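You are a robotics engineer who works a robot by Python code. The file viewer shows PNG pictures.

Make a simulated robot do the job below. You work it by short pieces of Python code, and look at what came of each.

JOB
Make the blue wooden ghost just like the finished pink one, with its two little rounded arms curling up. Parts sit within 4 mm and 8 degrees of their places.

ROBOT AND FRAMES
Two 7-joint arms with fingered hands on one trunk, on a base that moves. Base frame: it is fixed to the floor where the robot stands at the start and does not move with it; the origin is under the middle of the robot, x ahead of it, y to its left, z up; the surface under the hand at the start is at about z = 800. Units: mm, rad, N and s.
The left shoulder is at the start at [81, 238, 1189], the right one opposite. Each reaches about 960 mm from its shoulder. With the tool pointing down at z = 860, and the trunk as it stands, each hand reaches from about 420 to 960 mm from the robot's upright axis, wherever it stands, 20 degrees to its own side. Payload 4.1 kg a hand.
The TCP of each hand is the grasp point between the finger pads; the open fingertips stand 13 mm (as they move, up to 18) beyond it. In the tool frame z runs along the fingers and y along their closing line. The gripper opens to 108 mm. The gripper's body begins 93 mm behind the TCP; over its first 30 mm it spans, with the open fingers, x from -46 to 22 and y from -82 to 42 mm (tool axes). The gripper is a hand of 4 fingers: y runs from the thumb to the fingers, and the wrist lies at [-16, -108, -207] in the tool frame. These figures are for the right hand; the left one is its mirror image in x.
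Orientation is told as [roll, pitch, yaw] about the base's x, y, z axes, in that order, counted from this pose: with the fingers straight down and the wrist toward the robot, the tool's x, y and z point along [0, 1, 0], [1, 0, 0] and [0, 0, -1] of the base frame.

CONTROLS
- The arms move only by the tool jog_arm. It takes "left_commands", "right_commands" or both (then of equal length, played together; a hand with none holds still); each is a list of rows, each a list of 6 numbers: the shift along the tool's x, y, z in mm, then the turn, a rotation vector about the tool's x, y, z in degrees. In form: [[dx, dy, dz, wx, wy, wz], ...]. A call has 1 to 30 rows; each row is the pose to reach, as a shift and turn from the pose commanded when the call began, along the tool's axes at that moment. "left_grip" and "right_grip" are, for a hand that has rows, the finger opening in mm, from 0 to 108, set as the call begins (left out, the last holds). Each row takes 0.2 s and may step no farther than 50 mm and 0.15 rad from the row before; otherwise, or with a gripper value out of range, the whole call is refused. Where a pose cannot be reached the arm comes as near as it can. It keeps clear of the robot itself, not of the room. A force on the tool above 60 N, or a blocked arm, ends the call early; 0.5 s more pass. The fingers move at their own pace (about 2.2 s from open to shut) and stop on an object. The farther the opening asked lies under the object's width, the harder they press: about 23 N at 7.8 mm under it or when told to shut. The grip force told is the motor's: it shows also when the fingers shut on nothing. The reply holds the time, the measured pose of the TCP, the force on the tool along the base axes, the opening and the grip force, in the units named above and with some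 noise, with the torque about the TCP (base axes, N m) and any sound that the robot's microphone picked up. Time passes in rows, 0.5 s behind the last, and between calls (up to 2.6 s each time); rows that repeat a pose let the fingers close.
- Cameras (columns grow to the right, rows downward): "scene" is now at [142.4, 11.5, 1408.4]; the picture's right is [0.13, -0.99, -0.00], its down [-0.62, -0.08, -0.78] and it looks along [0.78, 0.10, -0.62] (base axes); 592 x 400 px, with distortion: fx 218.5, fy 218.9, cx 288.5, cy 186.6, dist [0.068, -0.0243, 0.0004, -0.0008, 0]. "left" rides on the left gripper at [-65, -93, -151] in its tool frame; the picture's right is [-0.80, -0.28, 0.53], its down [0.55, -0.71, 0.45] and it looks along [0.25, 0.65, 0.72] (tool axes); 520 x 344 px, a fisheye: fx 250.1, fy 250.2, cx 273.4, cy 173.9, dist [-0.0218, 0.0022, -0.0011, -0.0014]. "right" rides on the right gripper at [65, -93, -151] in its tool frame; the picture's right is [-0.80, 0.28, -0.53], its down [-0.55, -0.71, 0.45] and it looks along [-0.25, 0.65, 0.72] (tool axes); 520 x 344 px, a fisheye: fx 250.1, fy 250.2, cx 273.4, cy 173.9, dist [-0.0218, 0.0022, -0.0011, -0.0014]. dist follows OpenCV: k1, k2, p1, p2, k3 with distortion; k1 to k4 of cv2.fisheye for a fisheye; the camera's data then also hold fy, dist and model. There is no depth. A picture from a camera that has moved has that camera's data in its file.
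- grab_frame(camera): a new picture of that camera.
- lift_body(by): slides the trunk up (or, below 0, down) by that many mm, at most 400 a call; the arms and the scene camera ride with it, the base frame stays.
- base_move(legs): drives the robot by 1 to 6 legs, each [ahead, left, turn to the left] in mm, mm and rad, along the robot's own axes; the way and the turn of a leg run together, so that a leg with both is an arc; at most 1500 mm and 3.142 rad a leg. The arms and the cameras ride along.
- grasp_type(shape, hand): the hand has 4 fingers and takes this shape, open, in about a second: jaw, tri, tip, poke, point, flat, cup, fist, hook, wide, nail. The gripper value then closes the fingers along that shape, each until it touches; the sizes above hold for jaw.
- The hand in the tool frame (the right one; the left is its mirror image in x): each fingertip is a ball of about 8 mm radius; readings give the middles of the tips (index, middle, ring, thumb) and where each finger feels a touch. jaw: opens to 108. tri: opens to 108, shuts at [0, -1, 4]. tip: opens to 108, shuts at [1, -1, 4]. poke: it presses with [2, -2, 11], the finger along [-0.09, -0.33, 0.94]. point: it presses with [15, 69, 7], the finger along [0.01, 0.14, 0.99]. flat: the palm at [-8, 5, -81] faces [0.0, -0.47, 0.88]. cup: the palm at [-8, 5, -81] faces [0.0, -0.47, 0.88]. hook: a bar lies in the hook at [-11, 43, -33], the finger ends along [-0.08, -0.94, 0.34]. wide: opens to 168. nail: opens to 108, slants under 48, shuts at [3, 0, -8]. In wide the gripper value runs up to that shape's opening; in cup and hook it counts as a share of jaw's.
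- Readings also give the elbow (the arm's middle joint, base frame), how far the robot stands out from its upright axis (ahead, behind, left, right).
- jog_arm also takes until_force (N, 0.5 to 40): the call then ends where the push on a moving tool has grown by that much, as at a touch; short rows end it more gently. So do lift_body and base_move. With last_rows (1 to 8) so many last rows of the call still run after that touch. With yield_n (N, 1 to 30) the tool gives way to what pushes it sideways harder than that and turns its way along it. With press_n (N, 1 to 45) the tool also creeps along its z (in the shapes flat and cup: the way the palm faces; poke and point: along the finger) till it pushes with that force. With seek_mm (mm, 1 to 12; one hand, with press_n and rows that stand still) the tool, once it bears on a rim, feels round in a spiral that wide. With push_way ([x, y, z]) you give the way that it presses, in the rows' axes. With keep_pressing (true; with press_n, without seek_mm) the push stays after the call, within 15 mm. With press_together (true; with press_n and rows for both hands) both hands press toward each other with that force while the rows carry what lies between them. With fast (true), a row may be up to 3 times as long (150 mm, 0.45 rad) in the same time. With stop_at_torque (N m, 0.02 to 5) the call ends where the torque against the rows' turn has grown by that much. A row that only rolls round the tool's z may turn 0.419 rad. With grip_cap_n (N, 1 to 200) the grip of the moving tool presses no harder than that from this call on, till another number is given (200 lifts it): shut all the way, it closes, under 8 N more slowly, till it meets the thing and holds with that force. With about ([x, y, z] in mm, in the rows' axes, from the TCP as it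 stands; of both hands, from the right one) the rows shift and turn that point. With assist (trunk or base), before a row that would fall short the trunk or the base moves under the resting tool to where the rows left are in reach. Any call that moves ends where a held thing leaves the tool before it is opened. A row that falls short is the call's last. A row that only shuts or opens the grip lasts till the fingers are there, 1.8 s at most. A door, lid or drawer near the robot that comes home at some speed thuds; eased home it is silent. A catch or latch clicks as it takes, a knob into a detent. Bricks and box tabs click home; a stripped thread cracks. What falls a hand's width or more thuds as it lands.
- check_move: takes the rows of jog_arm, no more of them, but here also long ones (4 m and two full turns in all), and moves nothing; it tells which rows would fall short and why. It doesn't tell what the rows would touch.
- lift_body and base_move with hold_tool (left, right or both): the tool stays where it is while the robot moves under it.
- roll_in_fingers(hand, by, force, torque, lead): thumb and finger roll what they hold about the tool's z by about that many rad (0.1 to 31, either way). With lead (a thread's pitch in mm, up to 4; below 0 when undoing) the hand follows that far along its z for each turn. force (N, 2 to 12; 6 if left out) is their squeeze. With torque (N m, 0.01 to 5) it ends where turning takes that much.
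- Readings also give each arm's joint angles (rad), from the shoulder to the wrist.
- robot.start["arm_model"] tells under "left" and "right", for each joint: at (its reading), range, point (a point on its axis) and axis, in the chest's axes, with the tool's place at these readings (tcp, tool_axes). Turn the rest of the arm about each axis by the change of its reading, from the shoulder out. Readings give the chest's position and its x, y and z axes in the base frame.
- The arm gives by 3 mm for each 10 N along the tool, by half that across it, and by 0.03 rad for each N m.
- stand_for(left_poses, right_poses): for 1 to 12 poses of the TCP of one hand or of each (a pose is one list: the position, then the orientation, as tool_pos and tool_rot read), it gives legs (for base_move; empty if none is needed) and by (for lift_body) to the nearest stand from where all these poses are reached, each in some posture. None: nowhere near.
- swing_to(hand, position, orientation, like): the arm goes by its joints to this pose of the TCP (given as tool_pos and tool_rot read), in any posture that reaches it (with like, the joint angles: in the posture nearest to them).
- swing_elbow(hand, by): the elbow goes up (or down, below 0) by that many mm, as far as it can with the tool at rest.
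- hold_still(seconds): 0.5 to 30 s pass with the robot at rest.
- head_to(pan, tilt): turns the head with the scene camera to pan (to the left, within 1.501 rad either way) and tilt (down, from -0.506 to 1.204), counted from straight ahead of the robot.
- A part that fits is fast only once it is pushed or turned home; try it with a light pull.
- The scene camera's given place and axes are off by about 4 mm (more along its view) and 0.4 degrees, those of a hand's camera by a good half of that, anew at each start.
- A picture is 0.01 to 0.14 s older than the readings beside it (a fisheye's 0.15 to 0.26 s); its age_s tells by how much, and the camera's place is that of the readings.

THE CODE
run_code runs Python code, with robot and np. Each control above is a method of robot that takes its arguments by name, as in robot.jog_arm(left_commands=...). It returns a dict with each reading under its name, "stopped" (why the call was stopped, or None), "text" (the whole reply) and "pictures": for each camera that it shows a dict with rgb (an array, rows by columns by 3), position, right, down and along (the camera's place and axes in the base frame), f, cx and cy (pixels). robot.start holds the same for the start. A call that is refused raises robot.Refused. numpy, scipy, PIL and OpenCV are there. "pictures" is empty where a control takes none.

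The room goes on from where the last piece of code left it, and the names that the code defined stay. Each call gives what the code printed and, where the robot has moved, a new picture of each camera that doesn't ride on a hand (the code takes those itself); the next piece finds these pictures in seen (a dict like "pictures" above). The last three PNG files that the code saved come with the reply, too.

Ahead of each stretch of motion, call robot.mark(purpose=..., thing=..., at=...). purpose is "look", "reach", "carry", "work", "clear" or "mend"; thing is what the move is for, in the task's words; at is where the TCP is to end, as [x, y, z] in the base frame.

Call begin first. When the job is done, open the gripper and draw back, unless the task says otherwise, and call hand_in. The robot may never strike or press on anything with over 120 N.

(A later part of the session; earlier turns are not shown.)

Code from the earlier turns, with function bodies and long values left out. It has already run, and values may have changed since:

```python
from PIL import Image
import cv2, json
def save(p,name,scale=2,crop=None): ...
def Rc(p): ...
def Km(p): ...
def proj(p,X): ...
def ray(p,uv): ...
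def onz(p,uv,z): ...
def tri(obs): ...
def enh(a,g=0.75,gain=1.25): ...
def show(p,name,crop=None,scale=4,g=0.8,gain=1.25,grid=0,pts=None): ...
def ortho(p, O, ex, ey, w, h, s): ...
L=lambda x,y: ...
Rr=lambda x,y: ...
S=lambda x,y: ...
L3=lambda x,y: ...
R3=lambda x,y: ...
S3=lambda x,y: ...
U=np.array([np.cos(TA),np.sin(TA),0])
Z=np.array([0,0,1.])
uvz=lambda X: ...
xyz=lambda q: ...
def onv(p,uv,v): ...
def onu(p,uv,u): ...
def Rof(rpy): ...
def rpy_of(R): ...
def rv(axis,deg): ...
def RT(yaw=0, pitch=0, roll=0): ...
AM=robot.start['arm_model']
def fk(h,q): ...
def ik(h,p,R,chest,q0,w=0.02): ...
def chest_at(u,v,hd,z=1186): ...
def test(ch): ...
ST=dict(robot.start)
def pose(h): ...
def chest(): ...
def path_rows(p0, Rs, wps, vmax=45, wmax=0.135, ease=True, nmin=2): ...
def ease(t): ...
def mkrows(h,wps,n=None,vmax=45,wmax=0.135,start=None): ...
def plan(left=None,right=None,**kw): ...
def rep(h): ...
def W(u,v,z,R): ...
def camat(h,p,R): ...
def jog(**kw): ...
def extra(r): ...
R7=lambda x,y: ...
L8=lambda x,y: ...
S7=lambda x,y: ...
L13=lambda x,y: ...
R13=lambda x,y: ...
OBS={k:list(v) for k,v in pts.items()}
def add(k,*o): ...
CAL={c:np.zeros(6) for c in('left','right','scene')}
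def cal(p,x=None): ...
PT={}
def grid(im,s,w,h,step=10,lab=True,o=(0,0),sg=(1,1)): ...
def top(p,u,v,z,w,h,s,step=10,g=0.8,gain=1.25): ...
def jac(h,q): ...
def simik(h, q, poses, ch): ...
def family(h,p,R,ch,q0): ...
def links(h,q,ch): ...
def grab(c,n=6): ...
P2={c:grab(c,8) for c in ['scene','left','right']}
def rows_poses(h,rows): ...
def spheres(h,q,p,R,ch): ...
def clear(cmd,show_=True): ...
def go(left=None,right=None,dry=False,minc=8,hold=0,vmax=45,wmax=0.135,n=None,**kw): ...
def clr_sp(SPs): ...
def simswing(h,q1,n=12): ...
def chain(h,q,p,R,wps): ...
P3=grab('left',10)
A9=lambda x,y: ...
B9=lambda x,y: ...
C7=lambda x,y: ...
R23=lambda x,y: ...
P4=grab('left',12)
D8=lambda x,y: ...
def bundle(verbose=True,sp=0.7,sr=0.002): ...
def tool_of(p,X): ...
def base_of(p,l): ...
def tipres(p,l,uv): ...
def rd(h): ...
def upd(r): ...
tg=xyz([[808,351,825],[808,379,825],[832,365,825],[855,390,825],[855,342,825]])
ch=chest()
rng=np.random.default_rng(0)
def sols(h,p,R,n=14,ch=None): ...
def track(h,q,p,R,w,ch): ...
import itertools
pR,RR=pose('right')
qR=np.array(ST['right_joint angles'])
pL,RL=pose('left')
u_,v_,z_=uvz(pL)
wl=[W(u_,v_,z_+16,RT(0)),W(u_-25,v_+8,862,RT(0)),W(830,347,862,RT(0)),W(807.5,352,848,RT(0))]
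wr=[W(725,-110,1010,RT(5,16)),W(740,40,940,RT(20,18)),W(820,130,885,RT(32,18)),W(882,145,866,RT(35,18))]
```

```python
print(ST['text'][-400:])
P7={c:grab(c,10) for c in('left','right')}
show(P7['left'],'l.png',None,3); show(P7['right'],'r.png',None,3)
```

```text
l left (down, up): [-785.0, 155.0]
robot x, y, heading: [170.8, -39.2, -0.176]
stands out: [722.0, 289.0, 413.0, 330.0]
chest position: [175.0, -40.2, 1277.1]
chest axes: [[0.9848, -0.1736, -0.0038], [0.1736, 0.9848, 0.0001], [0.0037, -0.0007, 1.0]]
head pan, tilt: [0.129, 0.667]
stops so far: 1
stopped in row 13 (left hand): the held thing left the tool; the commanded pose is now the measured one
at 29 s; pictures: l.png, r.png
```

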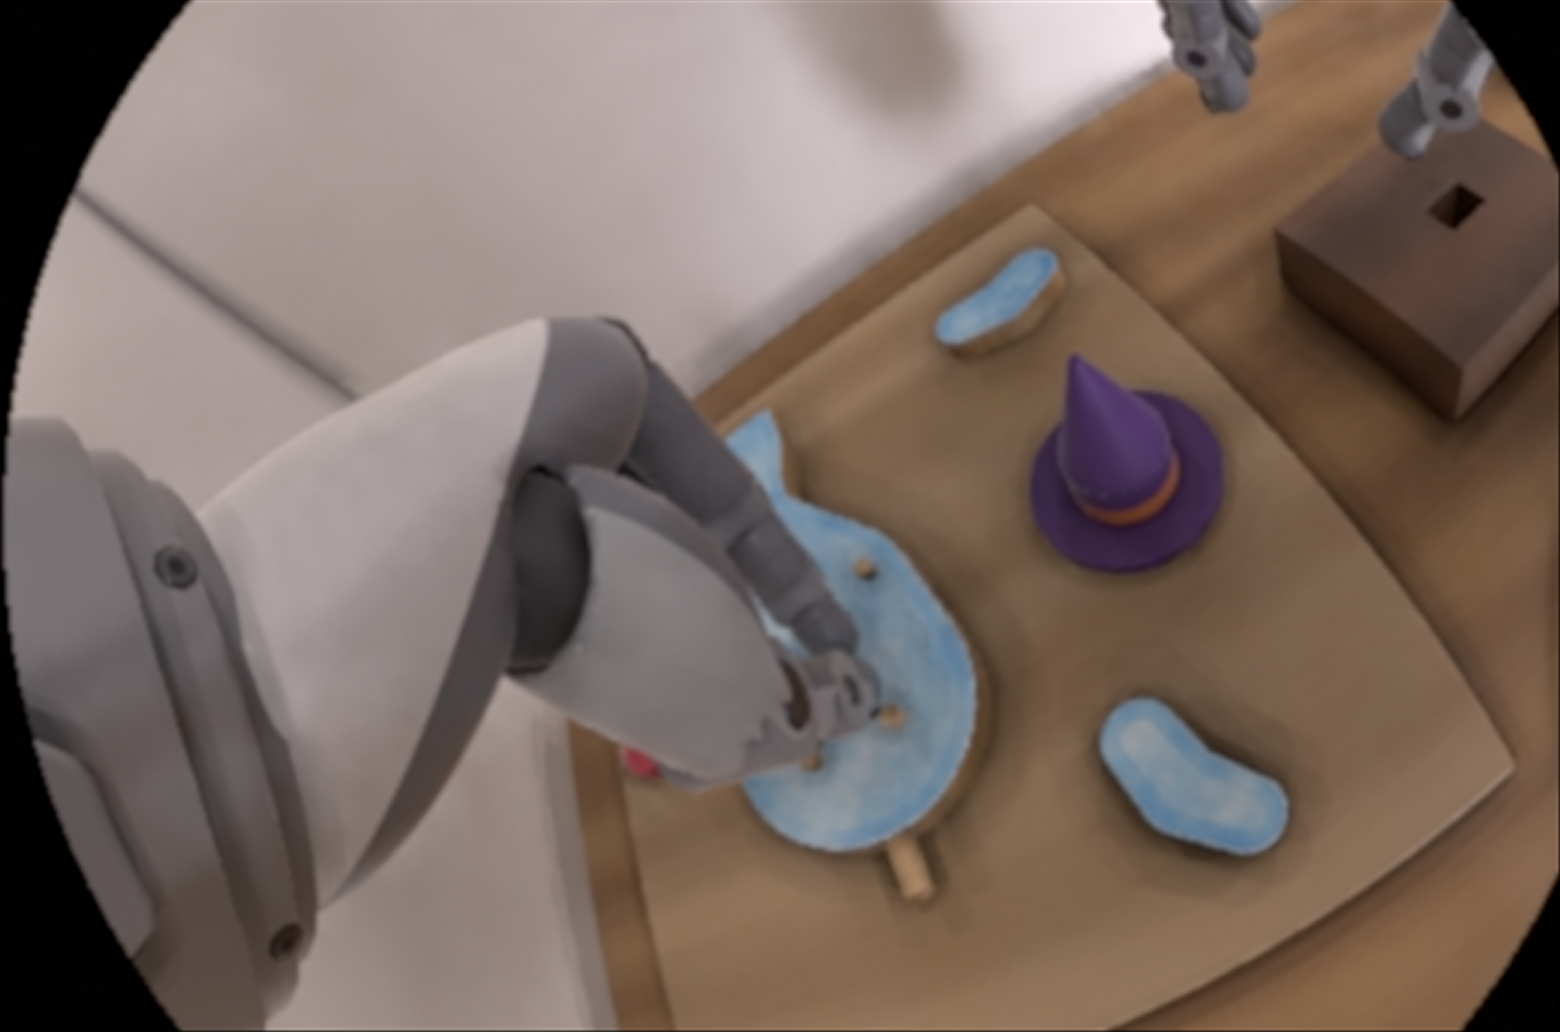

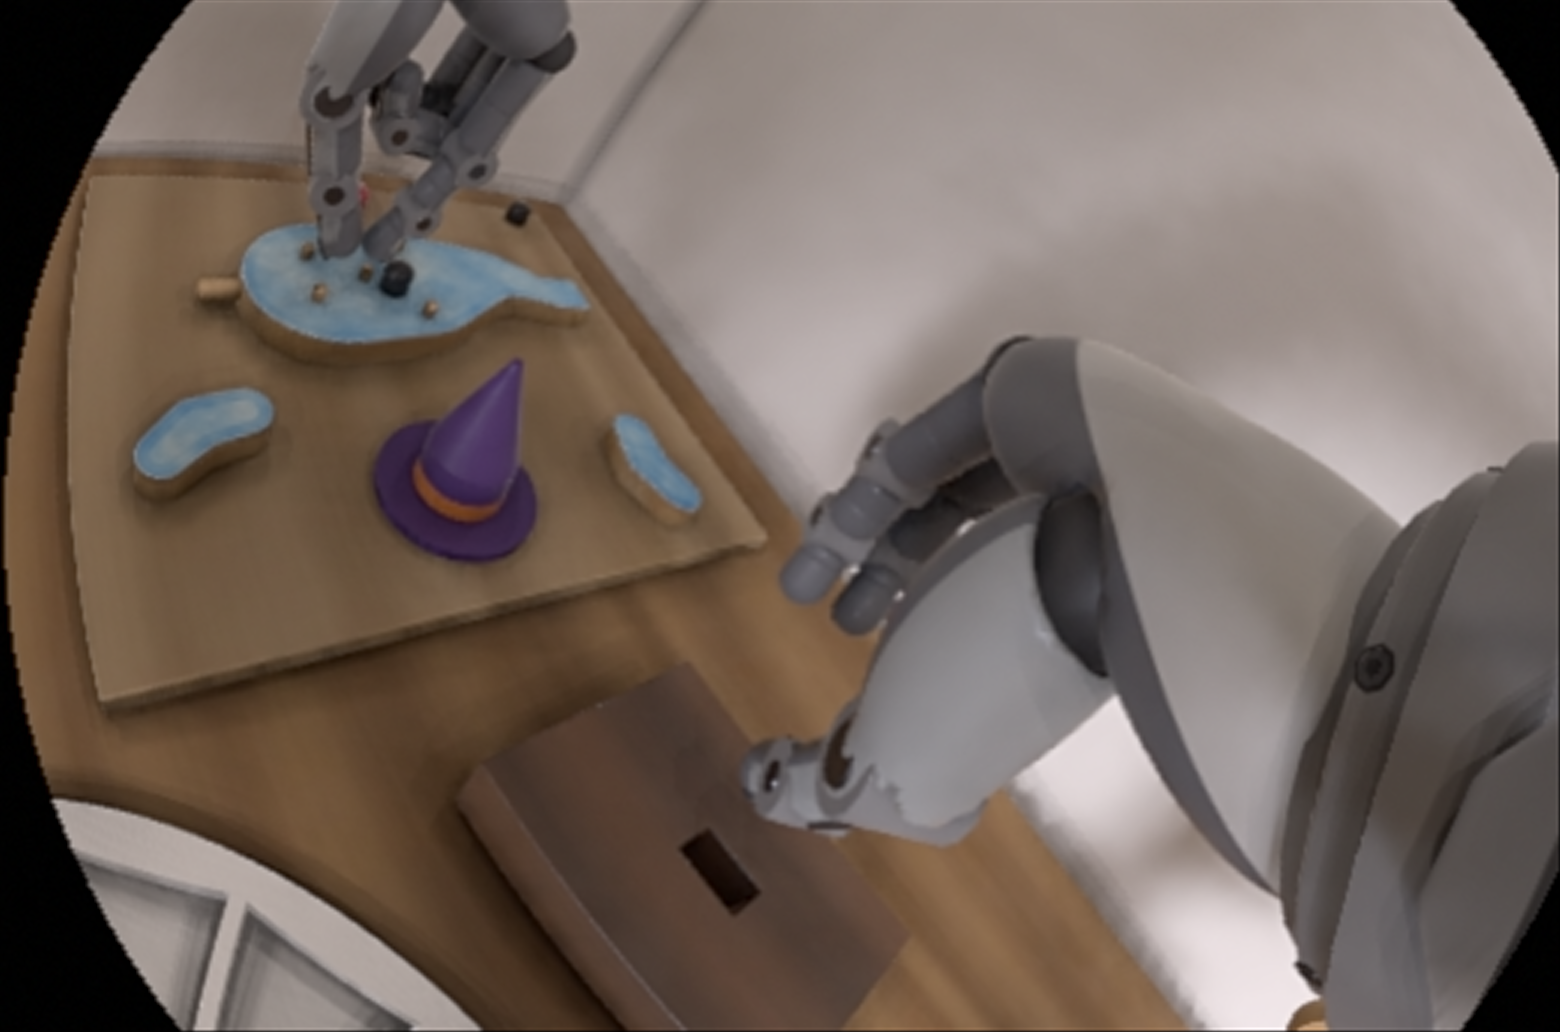

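```python
show(P7['right'],'a.png',(85,30,185,120),15,g=0.65,gain=1.7)
show(P7['right'],'b.png',(30,50,260,200),6.5,g=0.75,gain=1.5)
print(uvz(P7['right']['position']))
```

```text
[684.96 118.34 993.2 ]
at 29 s; pictures: a.png, b.png
```

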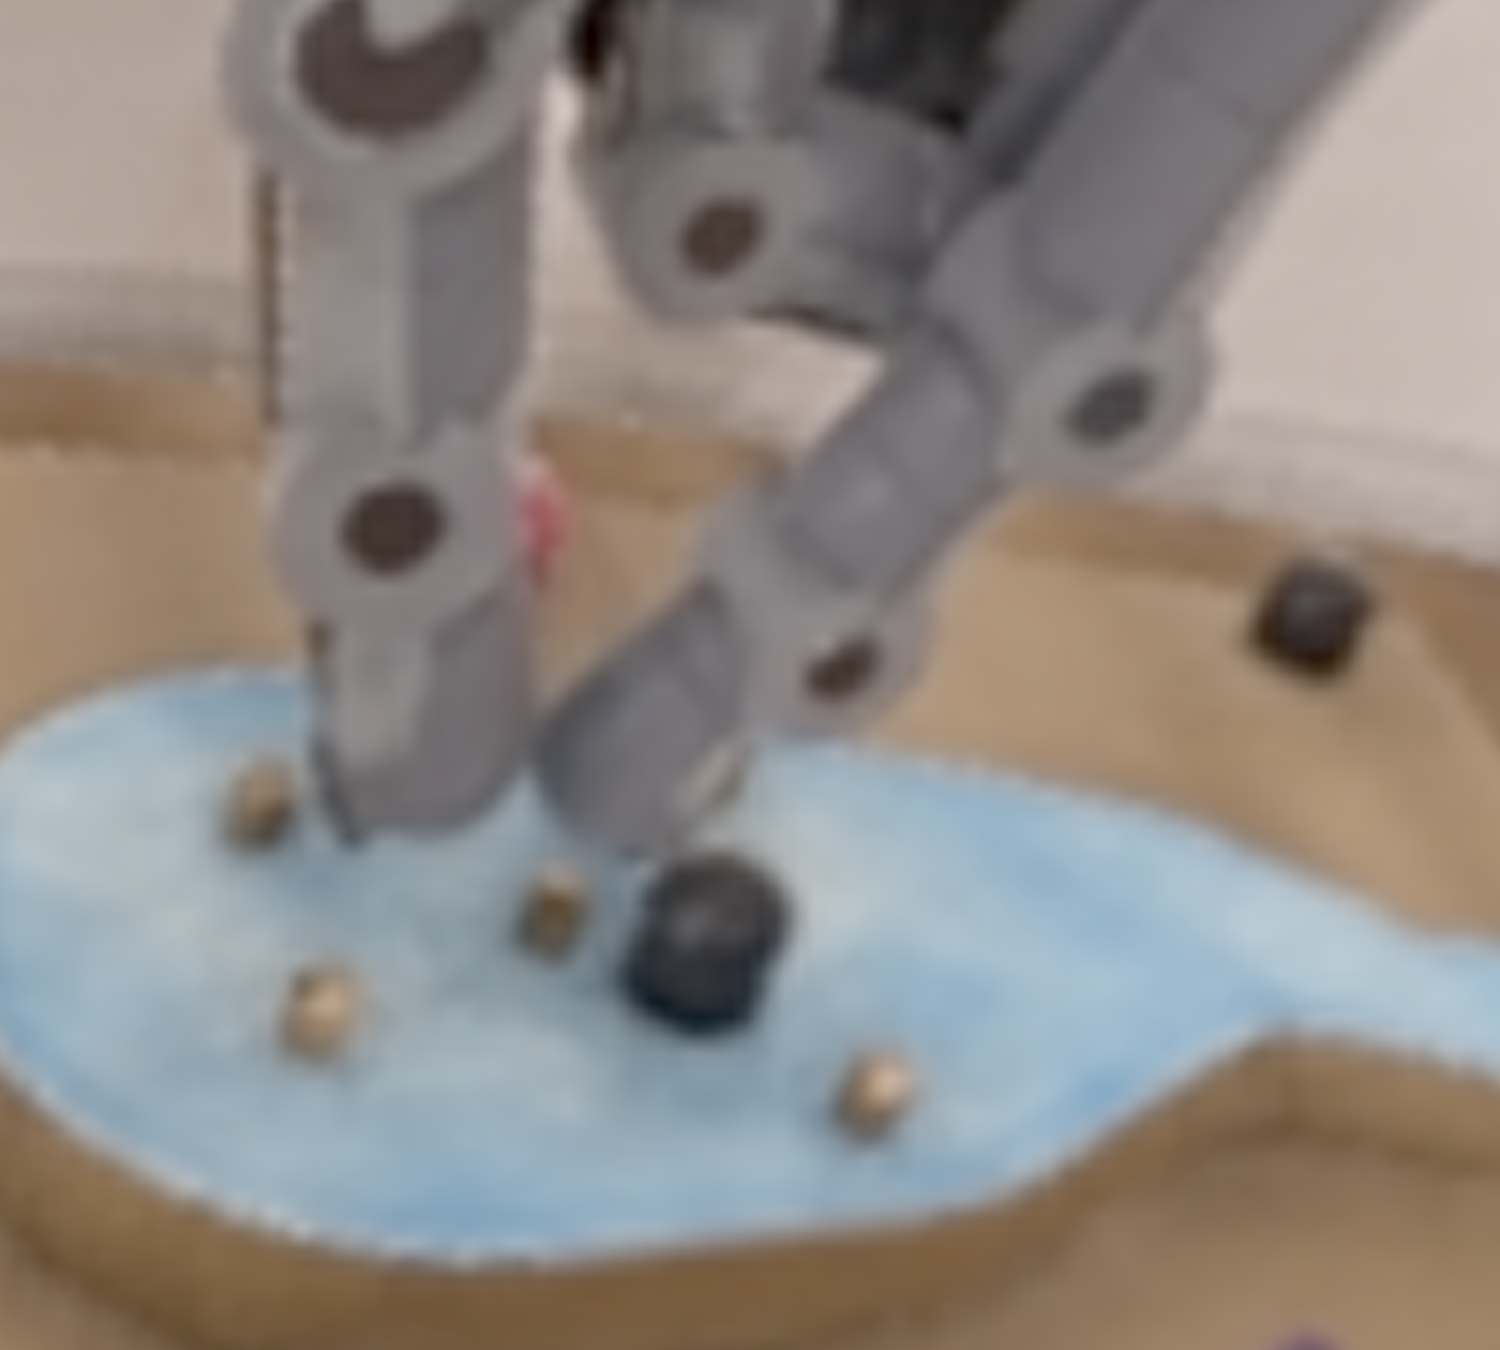

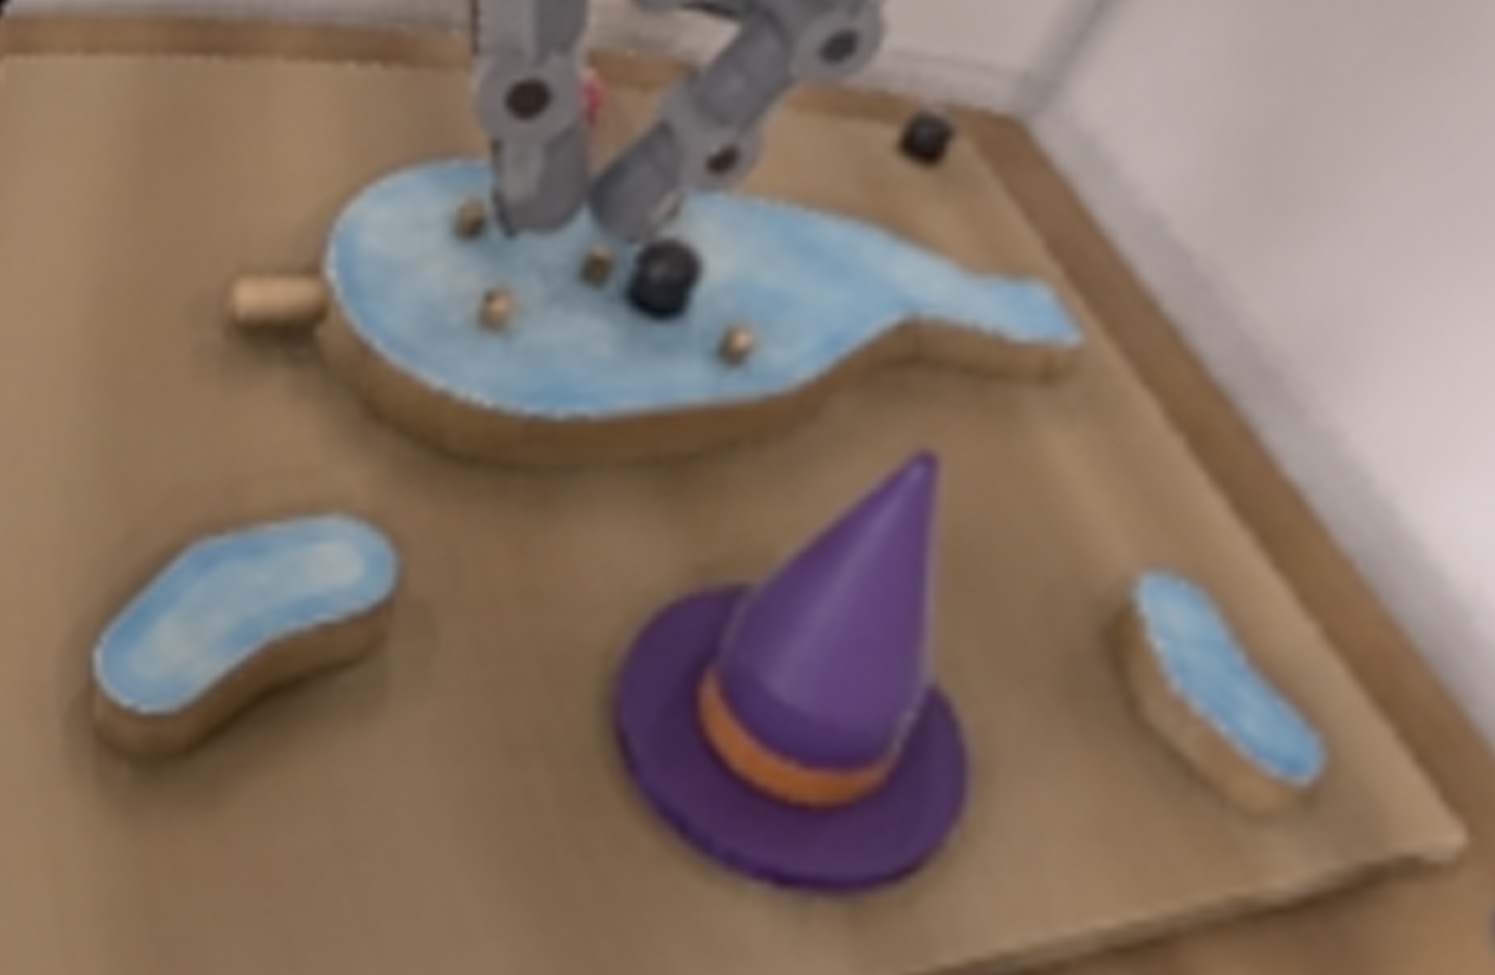

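```python
def calD(p): return cal(p,CAL[p['cam']]+p.get('D',0))
def virt(p,X,w,s,g=0.65,gain=1.7,step=5,h=None):
    q=calD(p); d=X-q['position']; d/=np.linalg.norm(d); ex=np.cross(d,Z); ex/=np.linalg.norm(ex); ey=np.cross(d,ex)
    im=grid(enh(ortho(q,X,ex,ey,w,h or w,s),g,gain),s,w,h or w,step)
    cv2.putText(im,'el %.0f'%np.degrees(np.arcsin(-d[2])),(30,40),0,0.7,(255,0,0),2); return im
E15=lambda x,y:(P7['right'],np.array([85+x/15,30+y/15]))
F65=lambda x,y:(P7['right'],np.array([30+x/6.5,50+y/6.5]))
L73=lambda x,y:(P7['left'],np.array([x/3,y/3]))
add('he1',E15(258,805));add('he2',E15(320,1010));add('hm',E15(551,912));add('h2',E15(876,1091));add('eyeA',E15(1311,619))
add('hattip',F65(928,452),L73(1074,355));add('tabR',F65(1083,341));add('tabL',F65(1043,285));add('notch',F65(912,318));add('mat_fr',F65(1468,838),L73(1032,203))
add('h2',L73(865,569));add('he2',L73(891,717));add('mat_nr',L73(1515,764),(P7['right'],np.array([103,702])/3));add('slot',L73(1456,206),(P7['right'],np.array([721,872])/3));add('tabR',L73(768,408));add('dowel',F65(232,301),L73(918,890))
bundle()
Xe=onz(calD(P7['right']),E15(708,942)[1],PT['hm'][2]+3)[0];print(uvz(Xe))
ims=[virt(P7['right'],Xe,30,14),virt(P7['right'],PT['eyeA'],30,14),virt(P3,PT['eyeB'],30,14),virt(P4,PT['eyeB'],30,14)]
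ims2=[virt(P4,PT['eyeA'],30,14),virt(P2['right'],PT['eyeB'],30,14),virt(P3,PT['mouth'],30,14),virt(P7['right'],PT['he2'],30,14)]
Image.fromarray(np.vstack([np.hstack(ims),np.hstack(ims2)])).save('a.png')
```

```text
left [5.57 0.88 1.67] [-0.23 -0.02 -0.05]
right [ 6.54  2.27 -0.38] [ 0.08 -0.51 -0.08]
scene [-0.97  0.5  -2.09] [-0.28  0.29 -0.12]
frame left [ 444.  362. 1130.] [ 0.65 -0.36  0.31] [ 0.07 -0.   -0.  ]
frame right [ 529.   30. 1219.] [-0.61 -0.28  0.59] [-0.03  0.07 -0.01]
frame scene [ 138.   36. 1408.] [-0.17  0.12 -0.01] [-0.01 -0.01  0.01]
frame left [ 672.  194. 1191.] [ 0.19  0.35 -0.51] [-0.05  0.02 -0.06]
frame left [873. 246. 988.] [0.32 0.18 0.02] [-0.   -0.08  0.02]
frame right [685. 118. 993.] [20.41  4.75 -9.42] [ 0.18 -0.06 -0.4 ]
frame left [ 673.  194. 1098.] [-1.61 -0.    2.62] [-0.04 -0.14 -0.09]
frame scene [ 317.    1. 1408.] [ 0.05 -0.09  0.03] [-0.03  0.05 -0.03]
frame left [ 773.  309. 1009.] [ 0.73 -0.94  0.2 ] [0.05 0.01 0.15]
frame right [ 655. -113. 1165.] [ 0.01  0.1  -0.54] [-0.   -0.01  0.05]
frame left [ 729.  283. 1010.] [-8.72  3.85 -7.38] [-0.14  0.21 -0.03]
frame right [ 656. -113. 1074.] [-1.39  0.68  0.24] [-0.08 -0.14  0.16]
eyeA [949.7 446.9 810.4] [0.3, 0.4, 0.2, 0.1, 0.1, 0.4]
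eyeB [961.3 304.6 811.5] [0.6, 0.4, 0.2, 0.1, 0.2, 0.2, 0.3, 0.4, 0.5]
mouth [840.2 438.5 813.3] [0.2, 0.2, 0.3, 0.2, 0.1]
h1 [851.8 385.7 819.6] [0.1, 0.2, 0.0, 0.2, 0.3]
h2 [851.2 337.3 821.1] [0.6, 0.2, 0.1, 0.0, 0.2, 0.2, 0.2]
hm [828.3 360.5 820.7] [0.2, 0.1, 0.2, 0.1, 0.1, 0.2]
he1 [804.3 374.6 820.7] [0.1, 0.1, 0.3, 0.1, 0.2, 0.1]
he2 [804.4 346.8 820.7] [0.2, 0.3, 0.4, 0.2, 0.5, 0.1, 0.4]
hattip [835.8 256.5 865.4] [0.5, 0.4, 0.4, 0.2, 0.3, 0.3, 0.7, 0.3]
slot [832.  108.9 825.7] [0.3, 0.8, 0.2, 0.5, 0.7, 0.3, 0.2, 0.4, 0.2, 0.7]
mat_nl [705.2 460.9 800.1] [0.1, 0.1, 0.2]
mat_nr [703.4 211.5 805.3] [0.6, 0.2, 0.5, 0.5, 0.3, 0.5, 0.1, 0.6]
mat_fr [971.1 211.  806. ] [0.4, 0.7, 0.3, 0.6, 0.3, 0.5, 0.2, 0.2, 0.5, 0.3, 0.1, 0.2]
tablecorner [1013.2  497.   795.7] [0.2, 0.2, 0.2]
base_fl [868.6 165.7 824.4] [0.7, 0.5, 0.6]
base_fr [875.5  57.7 823.6] [0.8, 0.3, 0.0, 1.5, 0.2]
dowel [758.6 360.8 812.4] [0.4, 0.3, 0.4, 1.6, 0.0]
mb_fl [901.4 -35.7 825. ] [0.2, 1.4, 1.2, 0.4, 0.3]
mb_nl [824.9 -34.9 824.5] [0.2, 0.2, 0.2]
mb_fr [ 898.6 -144.   828. ] [0.2, 0.1, 0.3]
mhat [ 868.7  -90.1 1034.2] [0.1, 0.3, 0.1]
tabR [945.1 348.5 818.4] [0.3, 0.0, 0.4, 0.8, 0.2, 0.0]
tabL [946.5 371.4 817.4] [0.6, 0.4, 0.3, 1.6, 0.0]
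notch [900.4 354.  817.7] [0.4, 0.2, 0.5, 0.4, 0.2, 0.4]
a2in [930.6 252.1 816.6] [0.1, 0.9, 0.2]
a2out [908.3 250.6 817. ] [0.5, 0.3, 0.5, 0.4]
[839.83 353.32 823.74]
at 29 s; pictures: a.png
```

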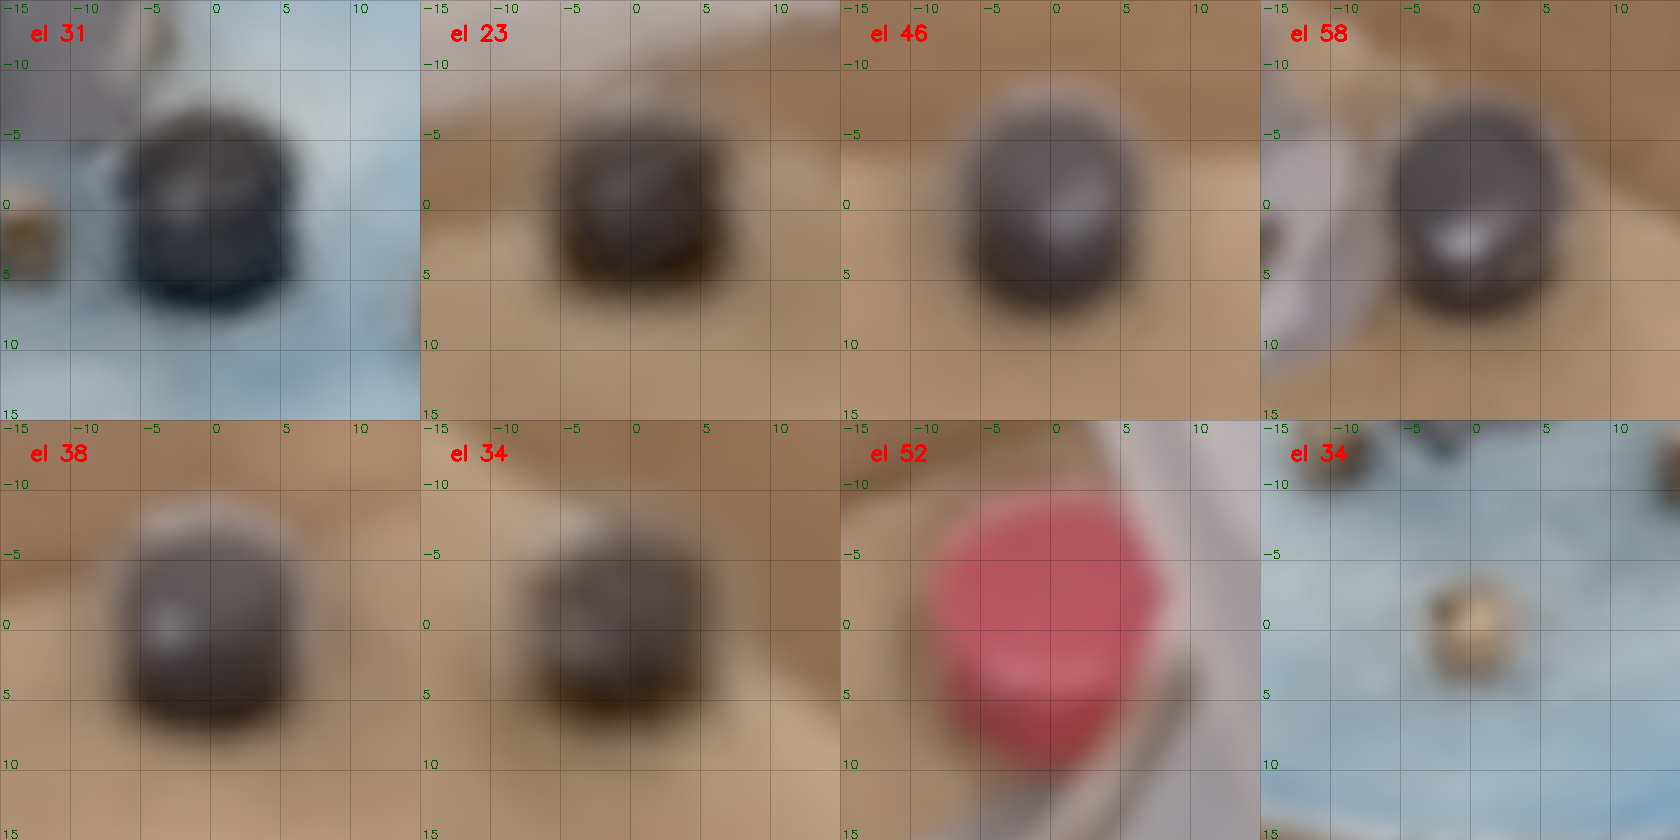

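```python
robot.mark(purpose='mend',thing='first black eye',at=xyz([843,358,825]).tolist())
for k in OBS: OBS[k]=[o for o in OBS[k] if o[0] is not P7['left'] and o[0] is not P7['right']]
r=upd(robot.grasp_type(shape='nail',hand='left')); rd('left')
pL,RL=pose('left')
go(left=[W(838,355,850,RT(8))],left_grip=24,n=4,hold=6,grip_cap_n=5)
rd('left'); rep('right')
P8={c:grab(c,10) for c in('left','right')}
show(P8['left'],'l.png',(200,150,400,344),7); show(P8['right'],'r.png',(85,30,185,130),14,g=0.65,gain=1.7)
```

```text
left uvz [824.  348.4 858.6] roll,pitch,yaw [-0.1  0.2  0. ] F [ 0.3  0.2 -0.6] w 102.7 gf 0.0 elbow [398. 330. 939.] q [ 0.31  0.29  0.02  1.75  0.24 -1.4   0.12]
  tips [0.2, 59.2, 3.7] [6.7, -58.5, 3.0] touch None M [0.03, -0.02, 0.03]
left 10 rows {'lwall': (71, 'cyl', 0), 'bwall': (146, 'fing', 9), 'table': (88, 'fing', 3), 'lever': (83, 'elbow', 0), 'model': (282, 'cam', 3)} maxerr 0.0 0.0 q [ 0.35  0.25  0.02  1.65  0.12 -1.36  0.23] elbow [413. 317. 942.]
arms (np.float64(109.81787604231798), 'cam', 'hand', 3)
left uvz [837.2 354.2 850.9] roll,pitch,yaw [-0.   0.3  8. ] F [ 0.5 -0.   0.2] w 25.0 gf 0.1 elbow [408. 316. 937.] q [ 0.34  0.25  0.02  1.68  0.12 -1.37  0.23]
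  tips [[-2.5, 18.7, -7.7], [8.9, -4.3, -51.5], [27.5, -8.2, -59.3], [0.4, -20.9, -8.6]]

left uvz [837.2 354.2 850.9] roll,pitch,yaw [-0.   0.3  8. ] F [ 0.5 -0.   0.2] w 25.0 gf 0.1 elbow [408. 316. 937.] q [ 0.34  0.25  0.02  1.68  0.12 -1.37  0.23]
  tips [-2.5, 18.7, -7.7] [0.4, -20.9, -8.6] touch None M [-0.02, 0.02, 0.0]
right uvz [835.1 136.2 876.3] roll,pitch,yaw [-0.7 17.4 33.5] F [1.1 0.1 0.3] w 39.3 gf 0.0 elbow [ 623. -271. 1162.] q [ 1.2   0.35 -1.36  1.4  -2.74  0.78 -2.  ]
at 32 s; pictures: scene, l.png, r.png
```

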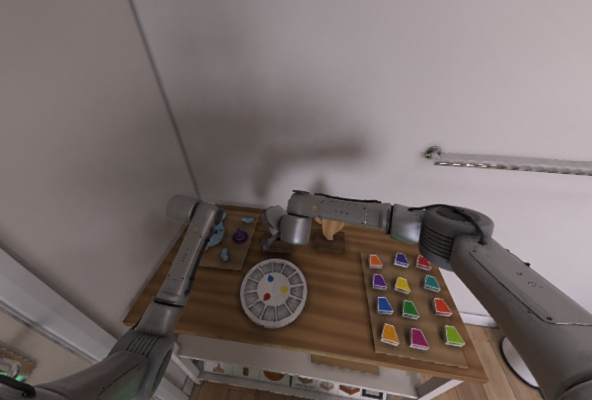

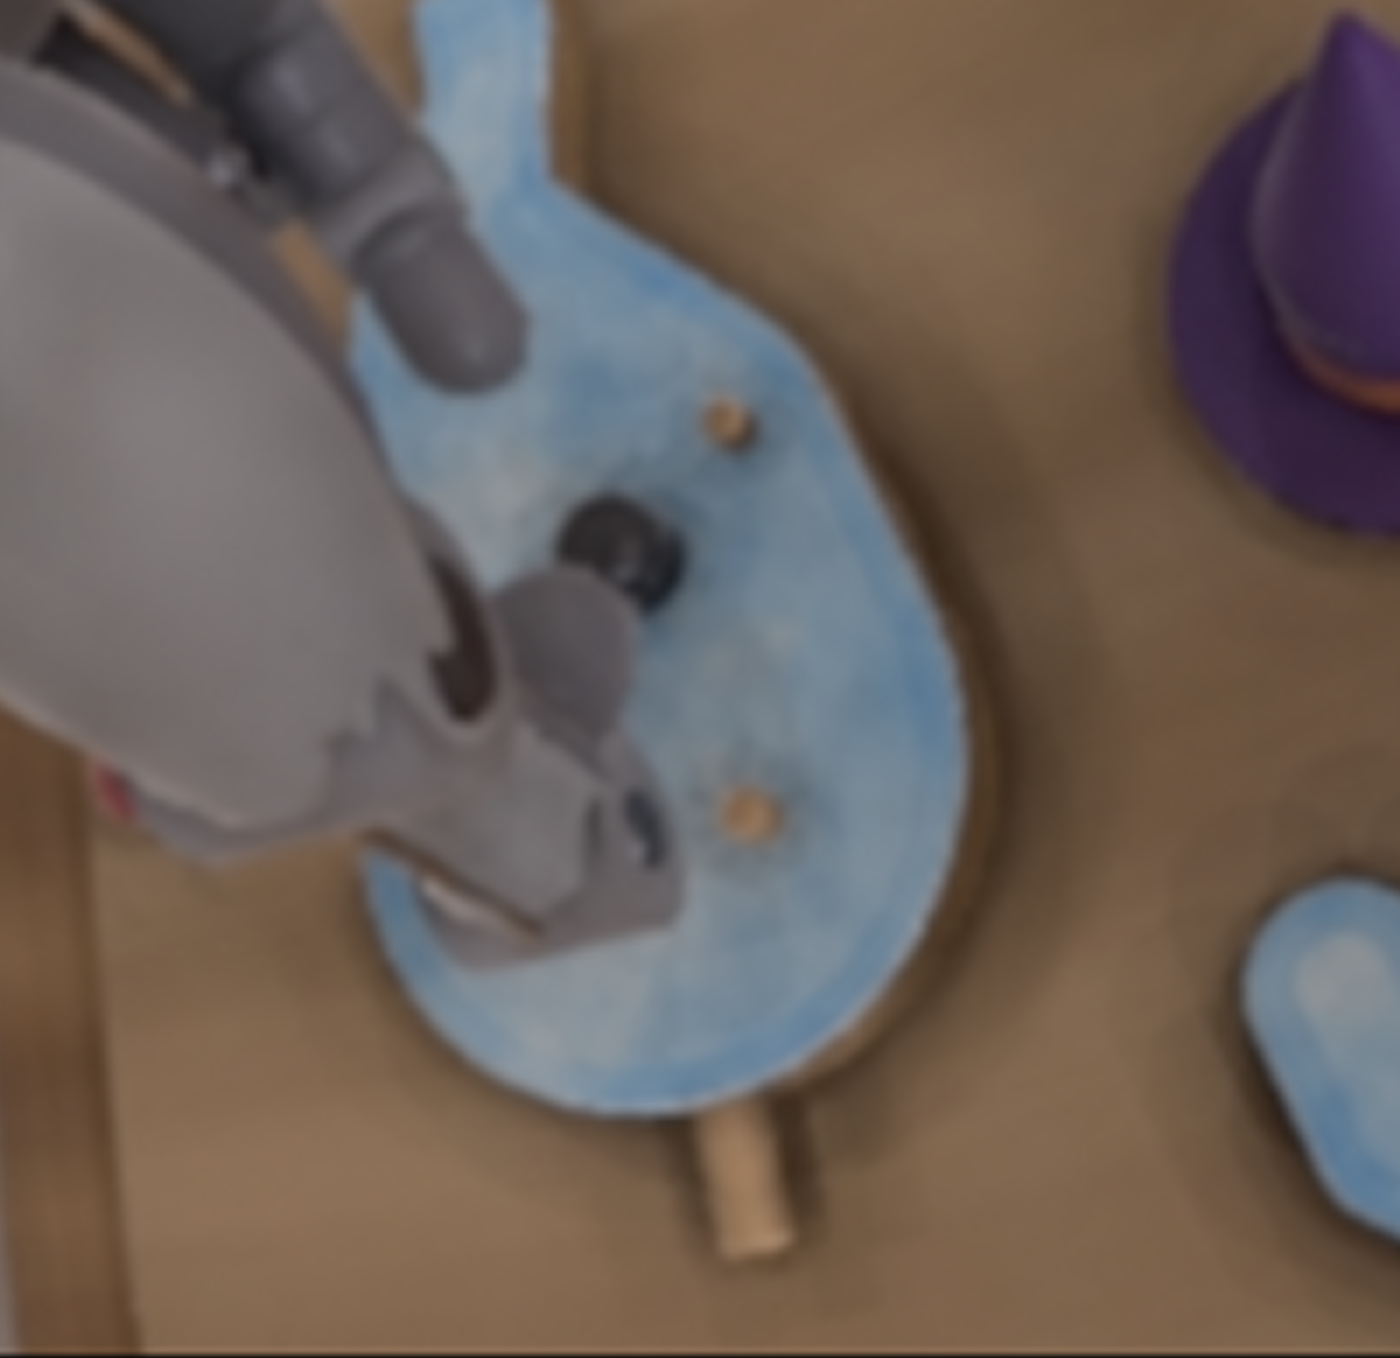

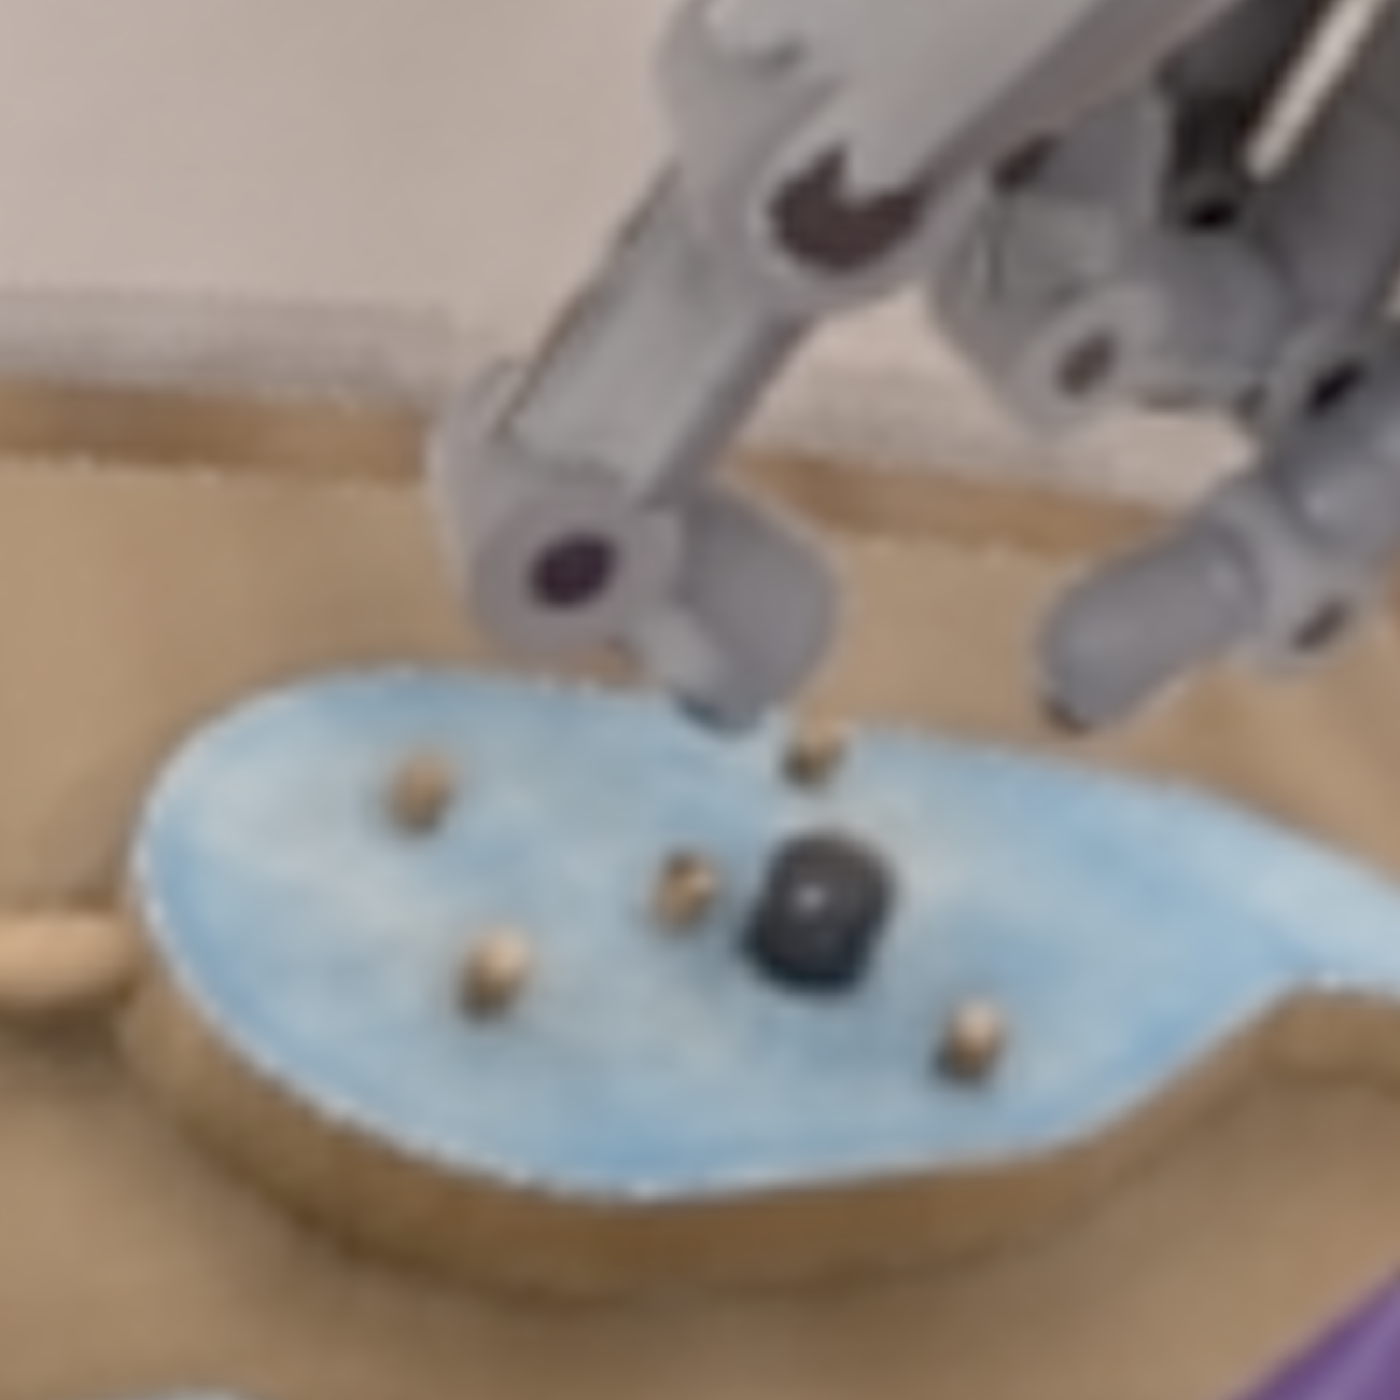

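```python
G14=lambda x,y:(P8['right'],np.array([85+x/14,30+y/14]))
H7=lambda x,y:(P8['left'],np.array([200+x/7,150+y/7]))
add('he1',G14(421,792));add('he2',G14(494,974),H7(751,815));add('hm',G14(686,889));add('h2',G14(970,1040),H7(729,423));add('h1',G14(816,753))
add('eyeB2',G14(820,913),H7(622,555));add('notch',H7(551,181),G14(1297,980));add('hattip',H7(1344,11));add('dowel',H7(755,1240))
OBS.pop('dowel')
show(P8['right'],'r.png',(20,30,320,330),5)
pl_=P8['left']
Image.fromarray(np.hstack([grid(enh(ortho(cal(P8['right']),base_of(pl_,[-1,0,-10]),pl_['R'][:,1],pl_['R'][:,2],110,70,7),.65,1.7),7,110,70,5,o=(0,-10)),
 grid(enh(ortho(calD(P7['right']),base_of(P7['left'],[-1,0,-10]),U,-Z,110,70,7),.65,1.7),7,110,70,5,o=(0,-10))])).save('a.png')
```

```text
at 32 s; pictures: r.png, a.png
```

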